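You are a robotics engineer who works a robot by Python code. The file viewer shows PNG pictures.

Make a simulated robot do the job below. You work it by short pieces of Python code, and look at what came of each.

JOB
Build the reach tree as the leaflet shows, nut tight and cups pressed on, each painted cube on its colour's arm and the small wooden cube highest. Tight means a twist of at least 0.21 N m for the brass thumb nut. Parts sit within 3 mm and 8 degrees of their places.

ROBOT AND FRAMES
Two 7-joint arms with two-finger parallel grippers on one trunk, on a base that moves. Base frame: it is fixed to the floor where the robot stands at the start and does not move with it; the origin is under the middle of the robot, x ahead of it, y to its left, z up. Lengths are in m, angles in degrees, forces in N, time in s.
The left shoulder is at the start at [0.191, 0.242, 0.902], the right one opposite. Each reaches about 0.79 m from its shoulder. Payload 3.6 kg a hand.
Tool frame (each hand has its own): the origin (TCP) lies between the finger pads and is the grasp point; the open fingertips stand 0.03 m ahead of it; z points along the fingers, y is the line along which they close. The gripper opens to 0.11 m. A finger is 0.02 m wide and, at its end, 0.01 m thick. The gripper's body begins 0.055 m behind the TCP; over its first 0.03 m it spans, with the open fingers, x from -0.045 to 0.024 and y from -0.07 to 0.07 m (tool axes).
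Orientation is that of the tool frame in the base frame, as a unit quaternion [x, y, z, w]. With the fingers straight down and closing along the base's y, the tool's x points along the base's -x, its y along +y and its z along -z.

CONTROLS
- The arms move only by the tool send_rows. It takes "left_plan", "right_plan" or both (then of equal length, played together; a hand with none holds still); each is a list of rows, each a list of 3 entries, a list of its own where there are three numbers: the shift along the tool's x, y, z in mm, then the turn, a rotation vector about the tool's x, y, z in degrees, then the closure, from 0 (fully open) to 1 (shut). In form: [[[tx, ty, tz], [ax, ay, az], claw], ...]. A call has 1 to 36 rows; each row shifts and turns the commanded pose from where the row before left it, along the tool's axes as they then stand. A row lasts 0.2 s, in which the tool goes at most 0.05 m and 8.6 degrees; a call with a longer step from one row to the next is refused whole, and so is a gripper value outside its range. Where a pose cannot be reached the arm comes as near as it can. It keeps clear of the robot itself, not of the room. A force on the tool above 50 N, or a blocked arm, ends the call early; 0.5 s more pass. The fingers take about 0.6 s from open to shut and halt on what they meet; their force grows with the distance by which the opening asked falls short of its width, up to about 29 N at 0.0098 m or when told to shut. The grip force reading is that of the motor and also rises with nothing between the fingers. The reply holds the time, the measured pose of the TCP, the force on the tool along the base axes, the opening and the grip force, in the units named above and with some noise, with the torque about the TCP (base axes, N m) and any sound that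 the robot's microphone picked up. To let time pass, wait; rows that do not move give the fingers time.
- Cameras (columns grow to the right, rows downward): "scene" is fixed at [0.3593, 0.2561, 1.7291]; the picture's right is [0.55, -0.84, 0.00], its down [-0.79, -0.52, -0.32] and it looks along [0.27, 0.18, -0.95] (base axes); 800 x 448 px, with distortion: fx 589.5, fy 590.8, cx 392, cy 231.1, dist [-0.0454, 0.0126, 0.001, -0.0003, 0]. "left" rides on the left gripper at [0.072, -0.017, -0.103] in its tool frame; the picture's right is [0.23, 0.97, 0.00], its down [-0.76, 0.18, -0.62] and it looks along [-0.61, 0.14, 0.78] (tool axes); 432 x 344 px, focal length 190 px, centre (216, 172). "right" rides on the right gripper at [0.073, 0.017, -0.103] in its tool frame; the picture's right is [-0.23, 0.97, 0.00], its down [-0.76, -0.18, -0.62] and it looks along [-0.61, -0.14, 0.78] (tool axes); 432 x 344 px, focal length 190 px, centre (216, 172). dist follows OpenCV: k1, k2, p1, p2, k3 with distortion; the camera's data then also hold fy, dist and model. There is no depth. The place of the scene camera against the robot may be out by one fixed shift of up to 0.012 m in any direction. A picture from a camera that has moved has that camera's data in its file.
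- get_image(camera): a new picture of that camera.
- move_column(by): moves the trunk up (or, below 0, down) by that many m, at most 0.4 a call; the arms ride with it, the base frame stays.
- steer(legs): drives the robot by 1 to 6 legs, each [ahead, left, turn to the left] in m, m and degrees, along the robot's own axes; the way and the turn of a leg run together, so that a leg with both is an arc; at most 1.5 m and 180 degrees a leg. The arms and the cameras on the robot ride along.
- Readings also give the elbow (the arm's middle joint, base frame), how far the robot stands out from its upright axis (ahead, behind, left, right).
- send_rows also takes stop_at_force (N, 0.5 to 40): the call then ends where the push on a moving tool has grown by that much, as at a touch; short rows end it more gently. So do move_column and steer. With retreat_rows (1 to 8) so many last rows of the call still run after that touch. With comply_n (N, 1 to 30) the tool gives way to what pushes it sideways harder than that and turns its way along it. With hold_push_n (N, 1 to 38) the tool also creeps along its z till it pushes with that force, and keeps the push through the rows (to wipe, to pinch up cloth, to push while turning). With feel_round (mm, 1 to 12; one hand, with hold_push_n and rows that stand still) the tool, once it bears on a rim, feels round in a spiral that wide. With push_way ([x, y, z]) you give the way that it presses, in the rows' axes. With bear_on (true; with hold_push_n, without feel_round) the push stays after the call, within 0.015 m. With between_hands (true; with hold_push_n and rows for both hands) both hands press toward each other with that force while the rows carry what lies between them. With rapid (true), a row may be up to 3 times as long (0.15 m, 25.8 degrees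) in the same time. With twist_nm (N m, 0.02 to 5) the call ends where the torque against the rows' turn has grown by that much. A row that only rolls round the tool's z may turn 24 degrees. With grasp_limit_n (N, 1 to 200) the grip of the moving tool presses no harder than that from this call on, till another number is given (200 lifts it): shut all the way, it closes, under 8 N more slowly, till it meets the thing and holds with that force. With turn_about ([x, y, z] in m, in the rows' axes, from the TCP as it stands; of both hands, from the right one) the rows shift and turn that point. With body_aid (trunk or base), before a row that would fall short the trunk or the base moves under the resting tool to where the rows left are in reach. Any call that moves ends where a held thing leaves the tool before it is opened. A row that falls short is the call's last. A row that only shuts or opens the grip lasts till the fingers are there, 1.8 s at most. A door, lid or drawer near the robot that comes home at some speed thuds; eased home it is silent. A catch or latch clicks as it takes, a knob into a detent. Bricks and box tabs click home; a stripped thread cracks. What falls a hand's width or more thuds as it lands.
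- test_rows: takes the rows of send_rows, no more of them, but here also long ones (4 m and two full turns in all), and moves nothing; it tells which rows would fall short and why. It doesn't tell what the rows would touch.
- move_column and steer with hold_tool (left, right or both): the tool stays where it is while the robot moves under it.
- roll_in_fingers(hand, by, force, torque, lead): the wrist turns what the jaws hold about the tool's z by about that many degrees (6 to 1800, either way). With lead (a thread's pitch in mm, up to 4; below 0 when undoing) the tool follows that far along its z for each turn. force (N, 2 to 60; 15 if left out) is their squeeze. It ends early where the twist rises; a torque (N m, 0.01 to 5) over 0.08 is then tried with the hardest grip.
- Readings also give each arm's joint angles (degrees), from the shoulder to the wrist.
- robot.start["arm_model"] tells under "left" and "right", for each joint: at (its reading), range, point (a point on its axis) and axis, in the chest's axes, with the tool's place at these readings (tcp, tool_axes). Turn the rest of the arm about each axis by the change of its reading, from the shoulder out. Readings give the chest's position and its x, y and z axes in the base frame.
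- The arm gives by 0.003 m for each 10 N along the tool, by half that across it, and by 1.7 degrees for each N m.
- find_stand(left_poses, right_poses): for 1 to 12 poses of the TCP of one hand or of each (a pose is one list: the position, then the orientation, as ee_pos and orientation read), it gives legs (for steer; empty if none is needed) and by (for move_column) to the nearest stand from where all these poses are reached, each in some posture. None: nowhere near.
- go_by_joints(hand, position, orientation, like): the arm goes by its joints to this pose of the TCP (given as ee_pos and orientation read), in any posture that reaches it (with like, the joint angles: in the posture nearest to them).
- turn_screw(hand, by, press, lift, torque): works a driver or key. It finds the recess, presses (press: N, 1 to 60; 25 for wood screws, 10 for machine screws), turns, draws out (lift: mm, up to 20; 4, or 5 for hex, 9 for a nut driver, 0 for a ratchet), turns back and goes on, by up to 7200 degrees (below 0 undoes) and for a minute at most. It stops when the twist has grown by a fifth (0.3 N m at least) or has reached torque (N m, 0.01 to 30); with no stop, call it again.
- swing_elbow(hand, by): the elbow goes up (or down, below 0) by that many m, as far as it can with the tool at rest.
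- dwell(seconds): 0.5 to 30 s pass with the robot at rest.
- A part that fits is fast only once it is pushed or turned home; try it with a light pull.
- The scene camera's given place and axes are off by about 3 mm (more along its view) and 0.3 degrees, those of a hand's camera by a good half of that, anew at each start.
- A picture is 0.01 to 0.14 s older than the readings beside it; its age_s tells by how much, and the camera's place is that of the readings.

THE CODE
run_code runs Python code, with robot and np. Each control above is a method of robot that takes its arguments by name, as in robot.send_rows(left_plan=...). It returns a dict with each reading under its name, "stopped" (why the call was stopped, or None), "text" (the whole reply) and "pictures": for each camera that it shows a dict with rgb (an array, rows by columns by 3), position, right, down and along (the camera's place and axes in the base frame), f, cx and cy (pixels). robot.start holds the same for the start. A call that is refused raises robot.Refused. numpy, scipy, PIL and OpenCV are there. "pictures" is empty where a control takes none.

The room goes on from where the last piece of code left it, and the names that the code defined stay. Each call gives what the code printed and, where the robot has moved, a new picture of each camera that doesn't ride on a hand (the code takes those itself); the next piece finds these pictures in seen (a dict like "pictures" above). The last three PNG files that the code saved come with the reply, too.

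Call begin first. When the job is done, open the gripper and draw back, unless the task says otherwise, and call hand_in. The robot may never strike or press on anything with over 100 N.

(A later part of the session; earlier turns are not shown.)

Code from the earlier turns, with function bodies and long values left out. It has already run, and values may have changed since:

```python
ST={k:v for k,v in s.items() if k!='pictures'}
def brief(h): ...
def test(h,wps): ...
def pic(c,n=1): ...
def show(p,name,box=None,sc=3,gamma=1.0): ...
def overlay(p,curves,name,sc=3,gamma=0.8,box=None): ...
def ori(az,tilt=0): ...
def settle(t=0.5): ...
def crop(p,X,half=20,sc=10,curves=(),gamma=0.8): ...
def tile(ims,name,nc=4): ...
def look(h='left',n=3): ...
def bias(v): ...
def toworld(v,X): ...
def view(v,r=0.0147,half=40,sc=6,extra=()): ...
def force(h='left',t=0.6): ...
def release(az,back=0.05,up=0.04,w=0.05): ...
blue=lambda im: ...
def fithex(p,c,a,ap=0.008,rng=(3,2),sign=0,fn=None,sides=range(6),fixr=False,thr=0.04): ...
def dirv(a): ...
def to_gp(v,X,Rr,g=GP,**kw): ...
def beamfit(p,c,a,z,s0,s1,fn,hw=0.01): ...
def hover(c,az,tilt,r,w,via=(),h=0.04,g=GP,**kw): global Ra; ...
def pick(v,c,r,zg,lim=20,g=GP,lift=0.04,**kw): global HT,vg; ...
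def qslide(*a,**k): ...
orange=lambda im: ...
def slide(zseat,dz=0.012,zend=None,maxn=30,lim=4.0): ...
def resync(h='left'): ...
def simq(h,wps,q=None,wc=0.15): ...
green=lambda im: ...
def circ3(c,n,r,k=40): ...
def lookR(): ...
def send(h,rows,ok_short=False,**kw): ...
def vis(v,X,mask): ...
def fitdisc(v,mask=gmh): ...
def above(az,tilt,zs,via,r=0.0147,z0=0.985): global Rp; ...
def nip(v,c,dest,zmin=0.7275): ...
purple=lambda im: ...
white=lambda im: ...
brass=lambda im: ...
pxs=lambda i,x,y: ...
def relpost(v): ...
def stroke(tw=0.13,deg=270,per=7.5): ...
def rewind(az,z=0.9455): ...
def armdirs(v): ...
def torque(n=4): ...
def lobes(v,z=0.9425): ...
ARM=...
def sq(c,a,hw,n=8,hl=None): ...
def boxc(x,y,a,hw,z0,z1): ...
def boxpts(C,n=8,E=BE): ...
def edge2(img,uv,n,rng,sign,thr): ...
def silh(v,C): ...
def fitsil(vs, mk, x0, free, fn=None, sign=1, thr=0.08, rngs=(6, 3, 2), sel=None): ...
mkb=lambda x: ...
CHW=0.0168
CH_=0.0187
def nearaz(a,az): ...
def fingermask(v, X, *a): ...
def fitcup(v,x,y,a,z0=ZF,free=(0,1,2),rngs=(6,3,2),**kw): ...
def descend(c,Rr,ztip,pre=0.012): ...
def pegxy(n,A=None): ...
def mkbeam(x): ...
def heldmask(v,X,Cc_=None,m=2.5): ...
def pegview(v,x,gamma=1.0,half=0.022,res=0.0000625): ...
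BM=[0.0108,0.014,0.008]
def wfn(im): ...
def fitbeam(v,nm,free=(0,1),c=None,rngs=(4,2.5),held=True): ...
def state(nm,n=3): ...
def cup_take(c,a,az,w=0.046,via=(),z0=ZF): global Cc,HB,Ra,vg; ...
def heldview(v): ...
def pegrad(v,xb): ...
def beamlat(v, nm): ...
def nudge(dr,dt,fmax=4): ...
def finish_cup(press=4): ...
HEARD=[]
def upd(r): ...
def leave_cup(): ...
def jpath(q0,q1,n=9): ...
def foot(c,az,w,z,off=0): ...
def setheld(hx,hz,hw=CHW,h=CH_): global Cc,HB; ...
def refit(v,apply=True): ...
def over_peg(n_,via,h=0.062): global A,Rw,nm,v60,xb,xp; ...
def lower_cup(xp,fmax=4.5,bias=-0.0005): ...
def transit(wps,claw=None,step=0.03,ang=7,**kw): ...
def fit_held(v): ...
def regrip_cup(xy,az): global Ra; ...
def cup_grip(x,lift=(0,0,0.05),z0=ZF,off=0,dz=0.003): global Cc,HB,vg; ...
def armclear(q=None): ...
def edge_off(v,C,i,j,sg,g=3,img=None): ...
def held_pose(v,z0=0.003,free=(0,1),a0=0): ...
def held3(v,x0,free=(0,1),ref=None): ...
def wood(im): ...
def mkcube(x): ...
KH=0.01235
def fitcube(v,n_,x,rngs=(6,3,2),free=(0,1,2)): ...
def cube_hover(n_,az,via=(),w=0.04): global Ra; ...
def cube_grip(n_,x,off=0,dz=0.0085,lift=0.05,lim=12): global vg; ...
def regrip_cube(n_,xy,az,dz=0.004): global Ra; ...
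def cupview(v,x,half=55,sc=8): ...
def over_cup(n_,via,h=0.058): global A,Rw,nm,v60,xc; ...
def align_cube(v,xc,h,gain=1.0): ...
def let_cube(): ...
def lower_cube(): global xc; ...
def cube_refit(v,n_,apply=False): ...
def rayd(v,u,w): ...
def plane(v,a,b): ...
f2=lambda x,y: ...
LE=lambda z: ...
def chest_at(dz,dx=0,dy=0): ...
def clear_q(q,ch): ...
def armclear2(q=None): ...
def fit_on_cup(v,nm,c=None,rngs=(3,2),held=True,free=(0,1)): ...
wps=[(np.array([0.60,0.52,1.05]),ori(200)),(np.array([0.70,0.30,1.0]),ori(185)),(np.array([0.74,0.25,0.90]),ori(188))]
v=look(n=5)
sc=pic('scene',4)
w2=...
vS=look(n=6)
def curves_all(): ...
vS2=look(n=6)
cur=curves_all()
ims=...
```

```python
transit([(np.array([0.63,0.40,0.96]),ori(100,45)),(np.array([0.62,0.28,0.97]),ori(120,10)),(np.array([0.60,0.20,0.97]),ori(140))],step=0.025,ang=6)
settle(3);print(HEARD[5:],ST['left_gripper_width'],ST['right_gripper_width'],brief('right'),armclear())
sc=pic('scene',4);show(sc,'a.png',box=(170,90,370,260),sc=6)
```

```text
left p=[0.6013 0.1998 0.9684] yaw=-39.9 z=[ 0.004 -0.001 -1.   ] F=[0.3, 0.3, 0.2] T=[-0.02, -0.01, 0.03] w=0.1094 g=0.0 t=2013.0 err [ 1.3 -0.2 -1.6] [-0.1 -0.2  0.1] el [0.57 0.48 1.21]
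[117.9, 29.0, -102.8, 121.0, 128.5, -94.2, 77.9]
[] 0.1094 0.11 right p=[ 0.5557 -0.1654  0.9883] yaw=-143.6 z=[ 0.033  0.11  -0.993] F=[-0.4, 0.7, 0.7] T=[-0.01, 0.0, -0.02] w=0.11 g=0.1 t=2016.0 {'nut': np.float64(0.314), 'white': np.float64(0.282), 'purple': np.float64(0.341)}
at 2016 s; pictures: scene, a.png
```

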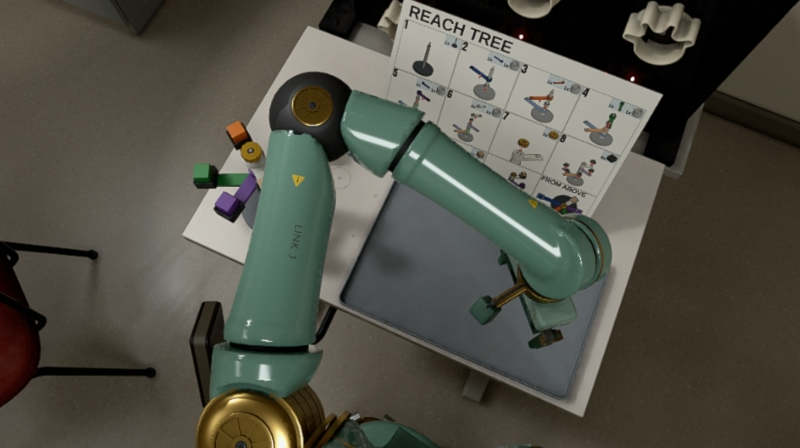

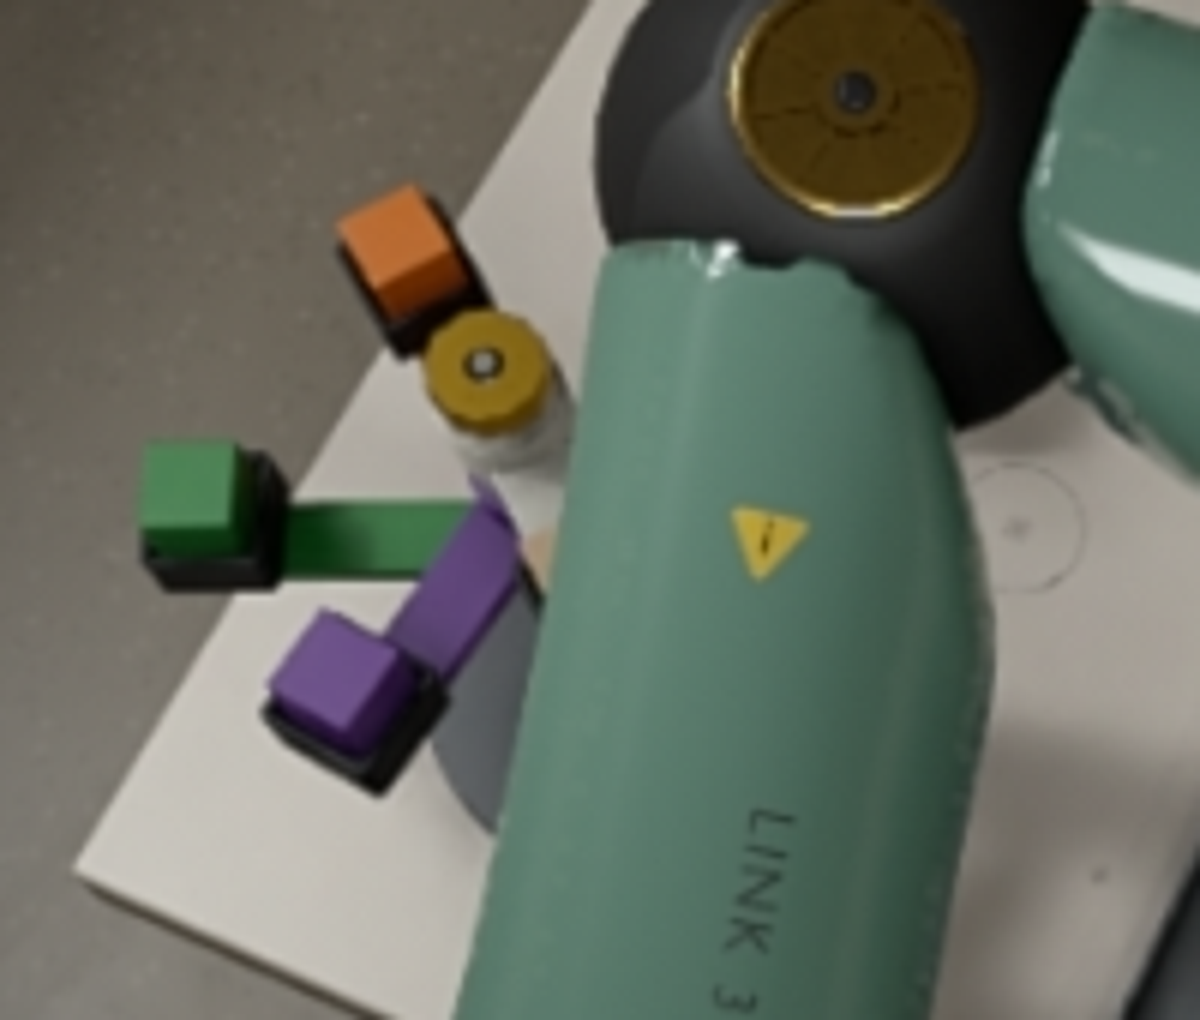

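```python
r=upd(robot.steer(legs=[[-0.17,-0.08,0]]));print(r['stopped'],ST['robot x, y, heading'])
settle(2);print(HEARD[5:])
sc=pic('scene',4);show(sc,'a.png',box=(170,90,370,260),sc=6)
```

```text
None [0.0314, 0.0381, -0.0]
[]
at 2020 s; pictures: scene, a.png
```

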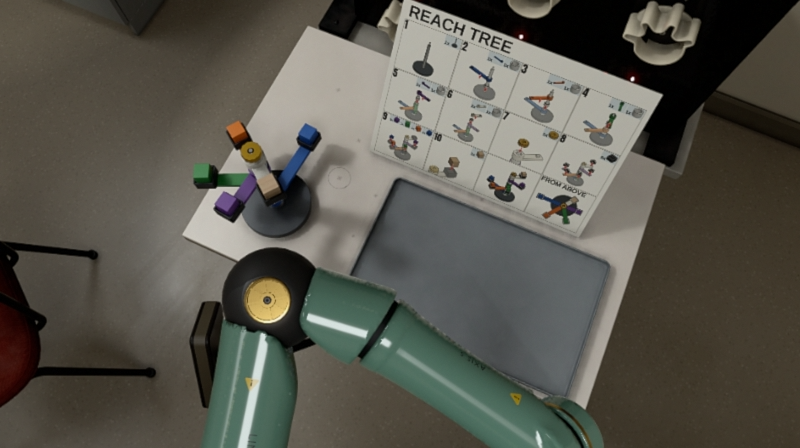

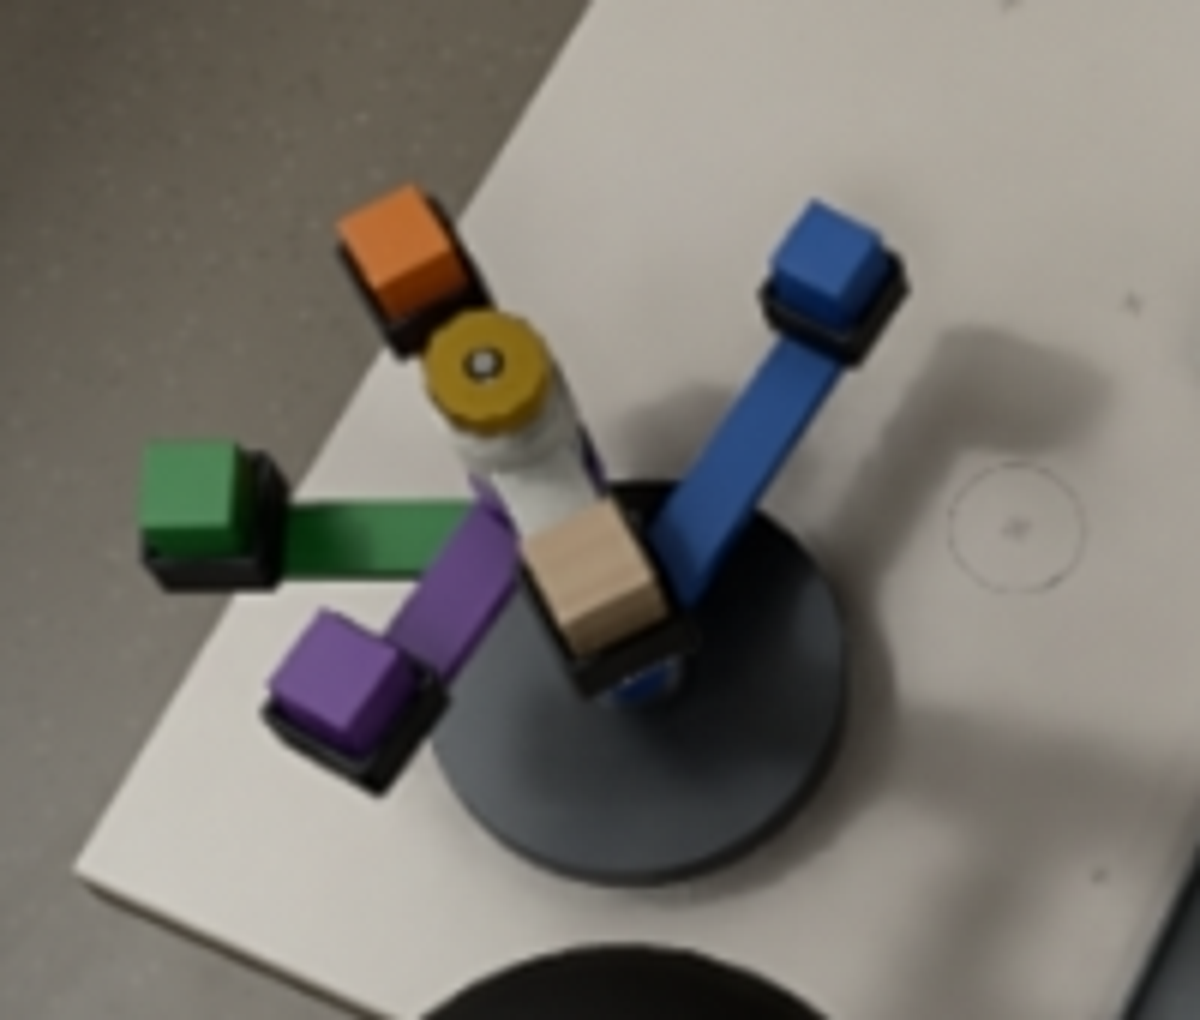

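Request:
hand_in()

```text
Handed in.
```

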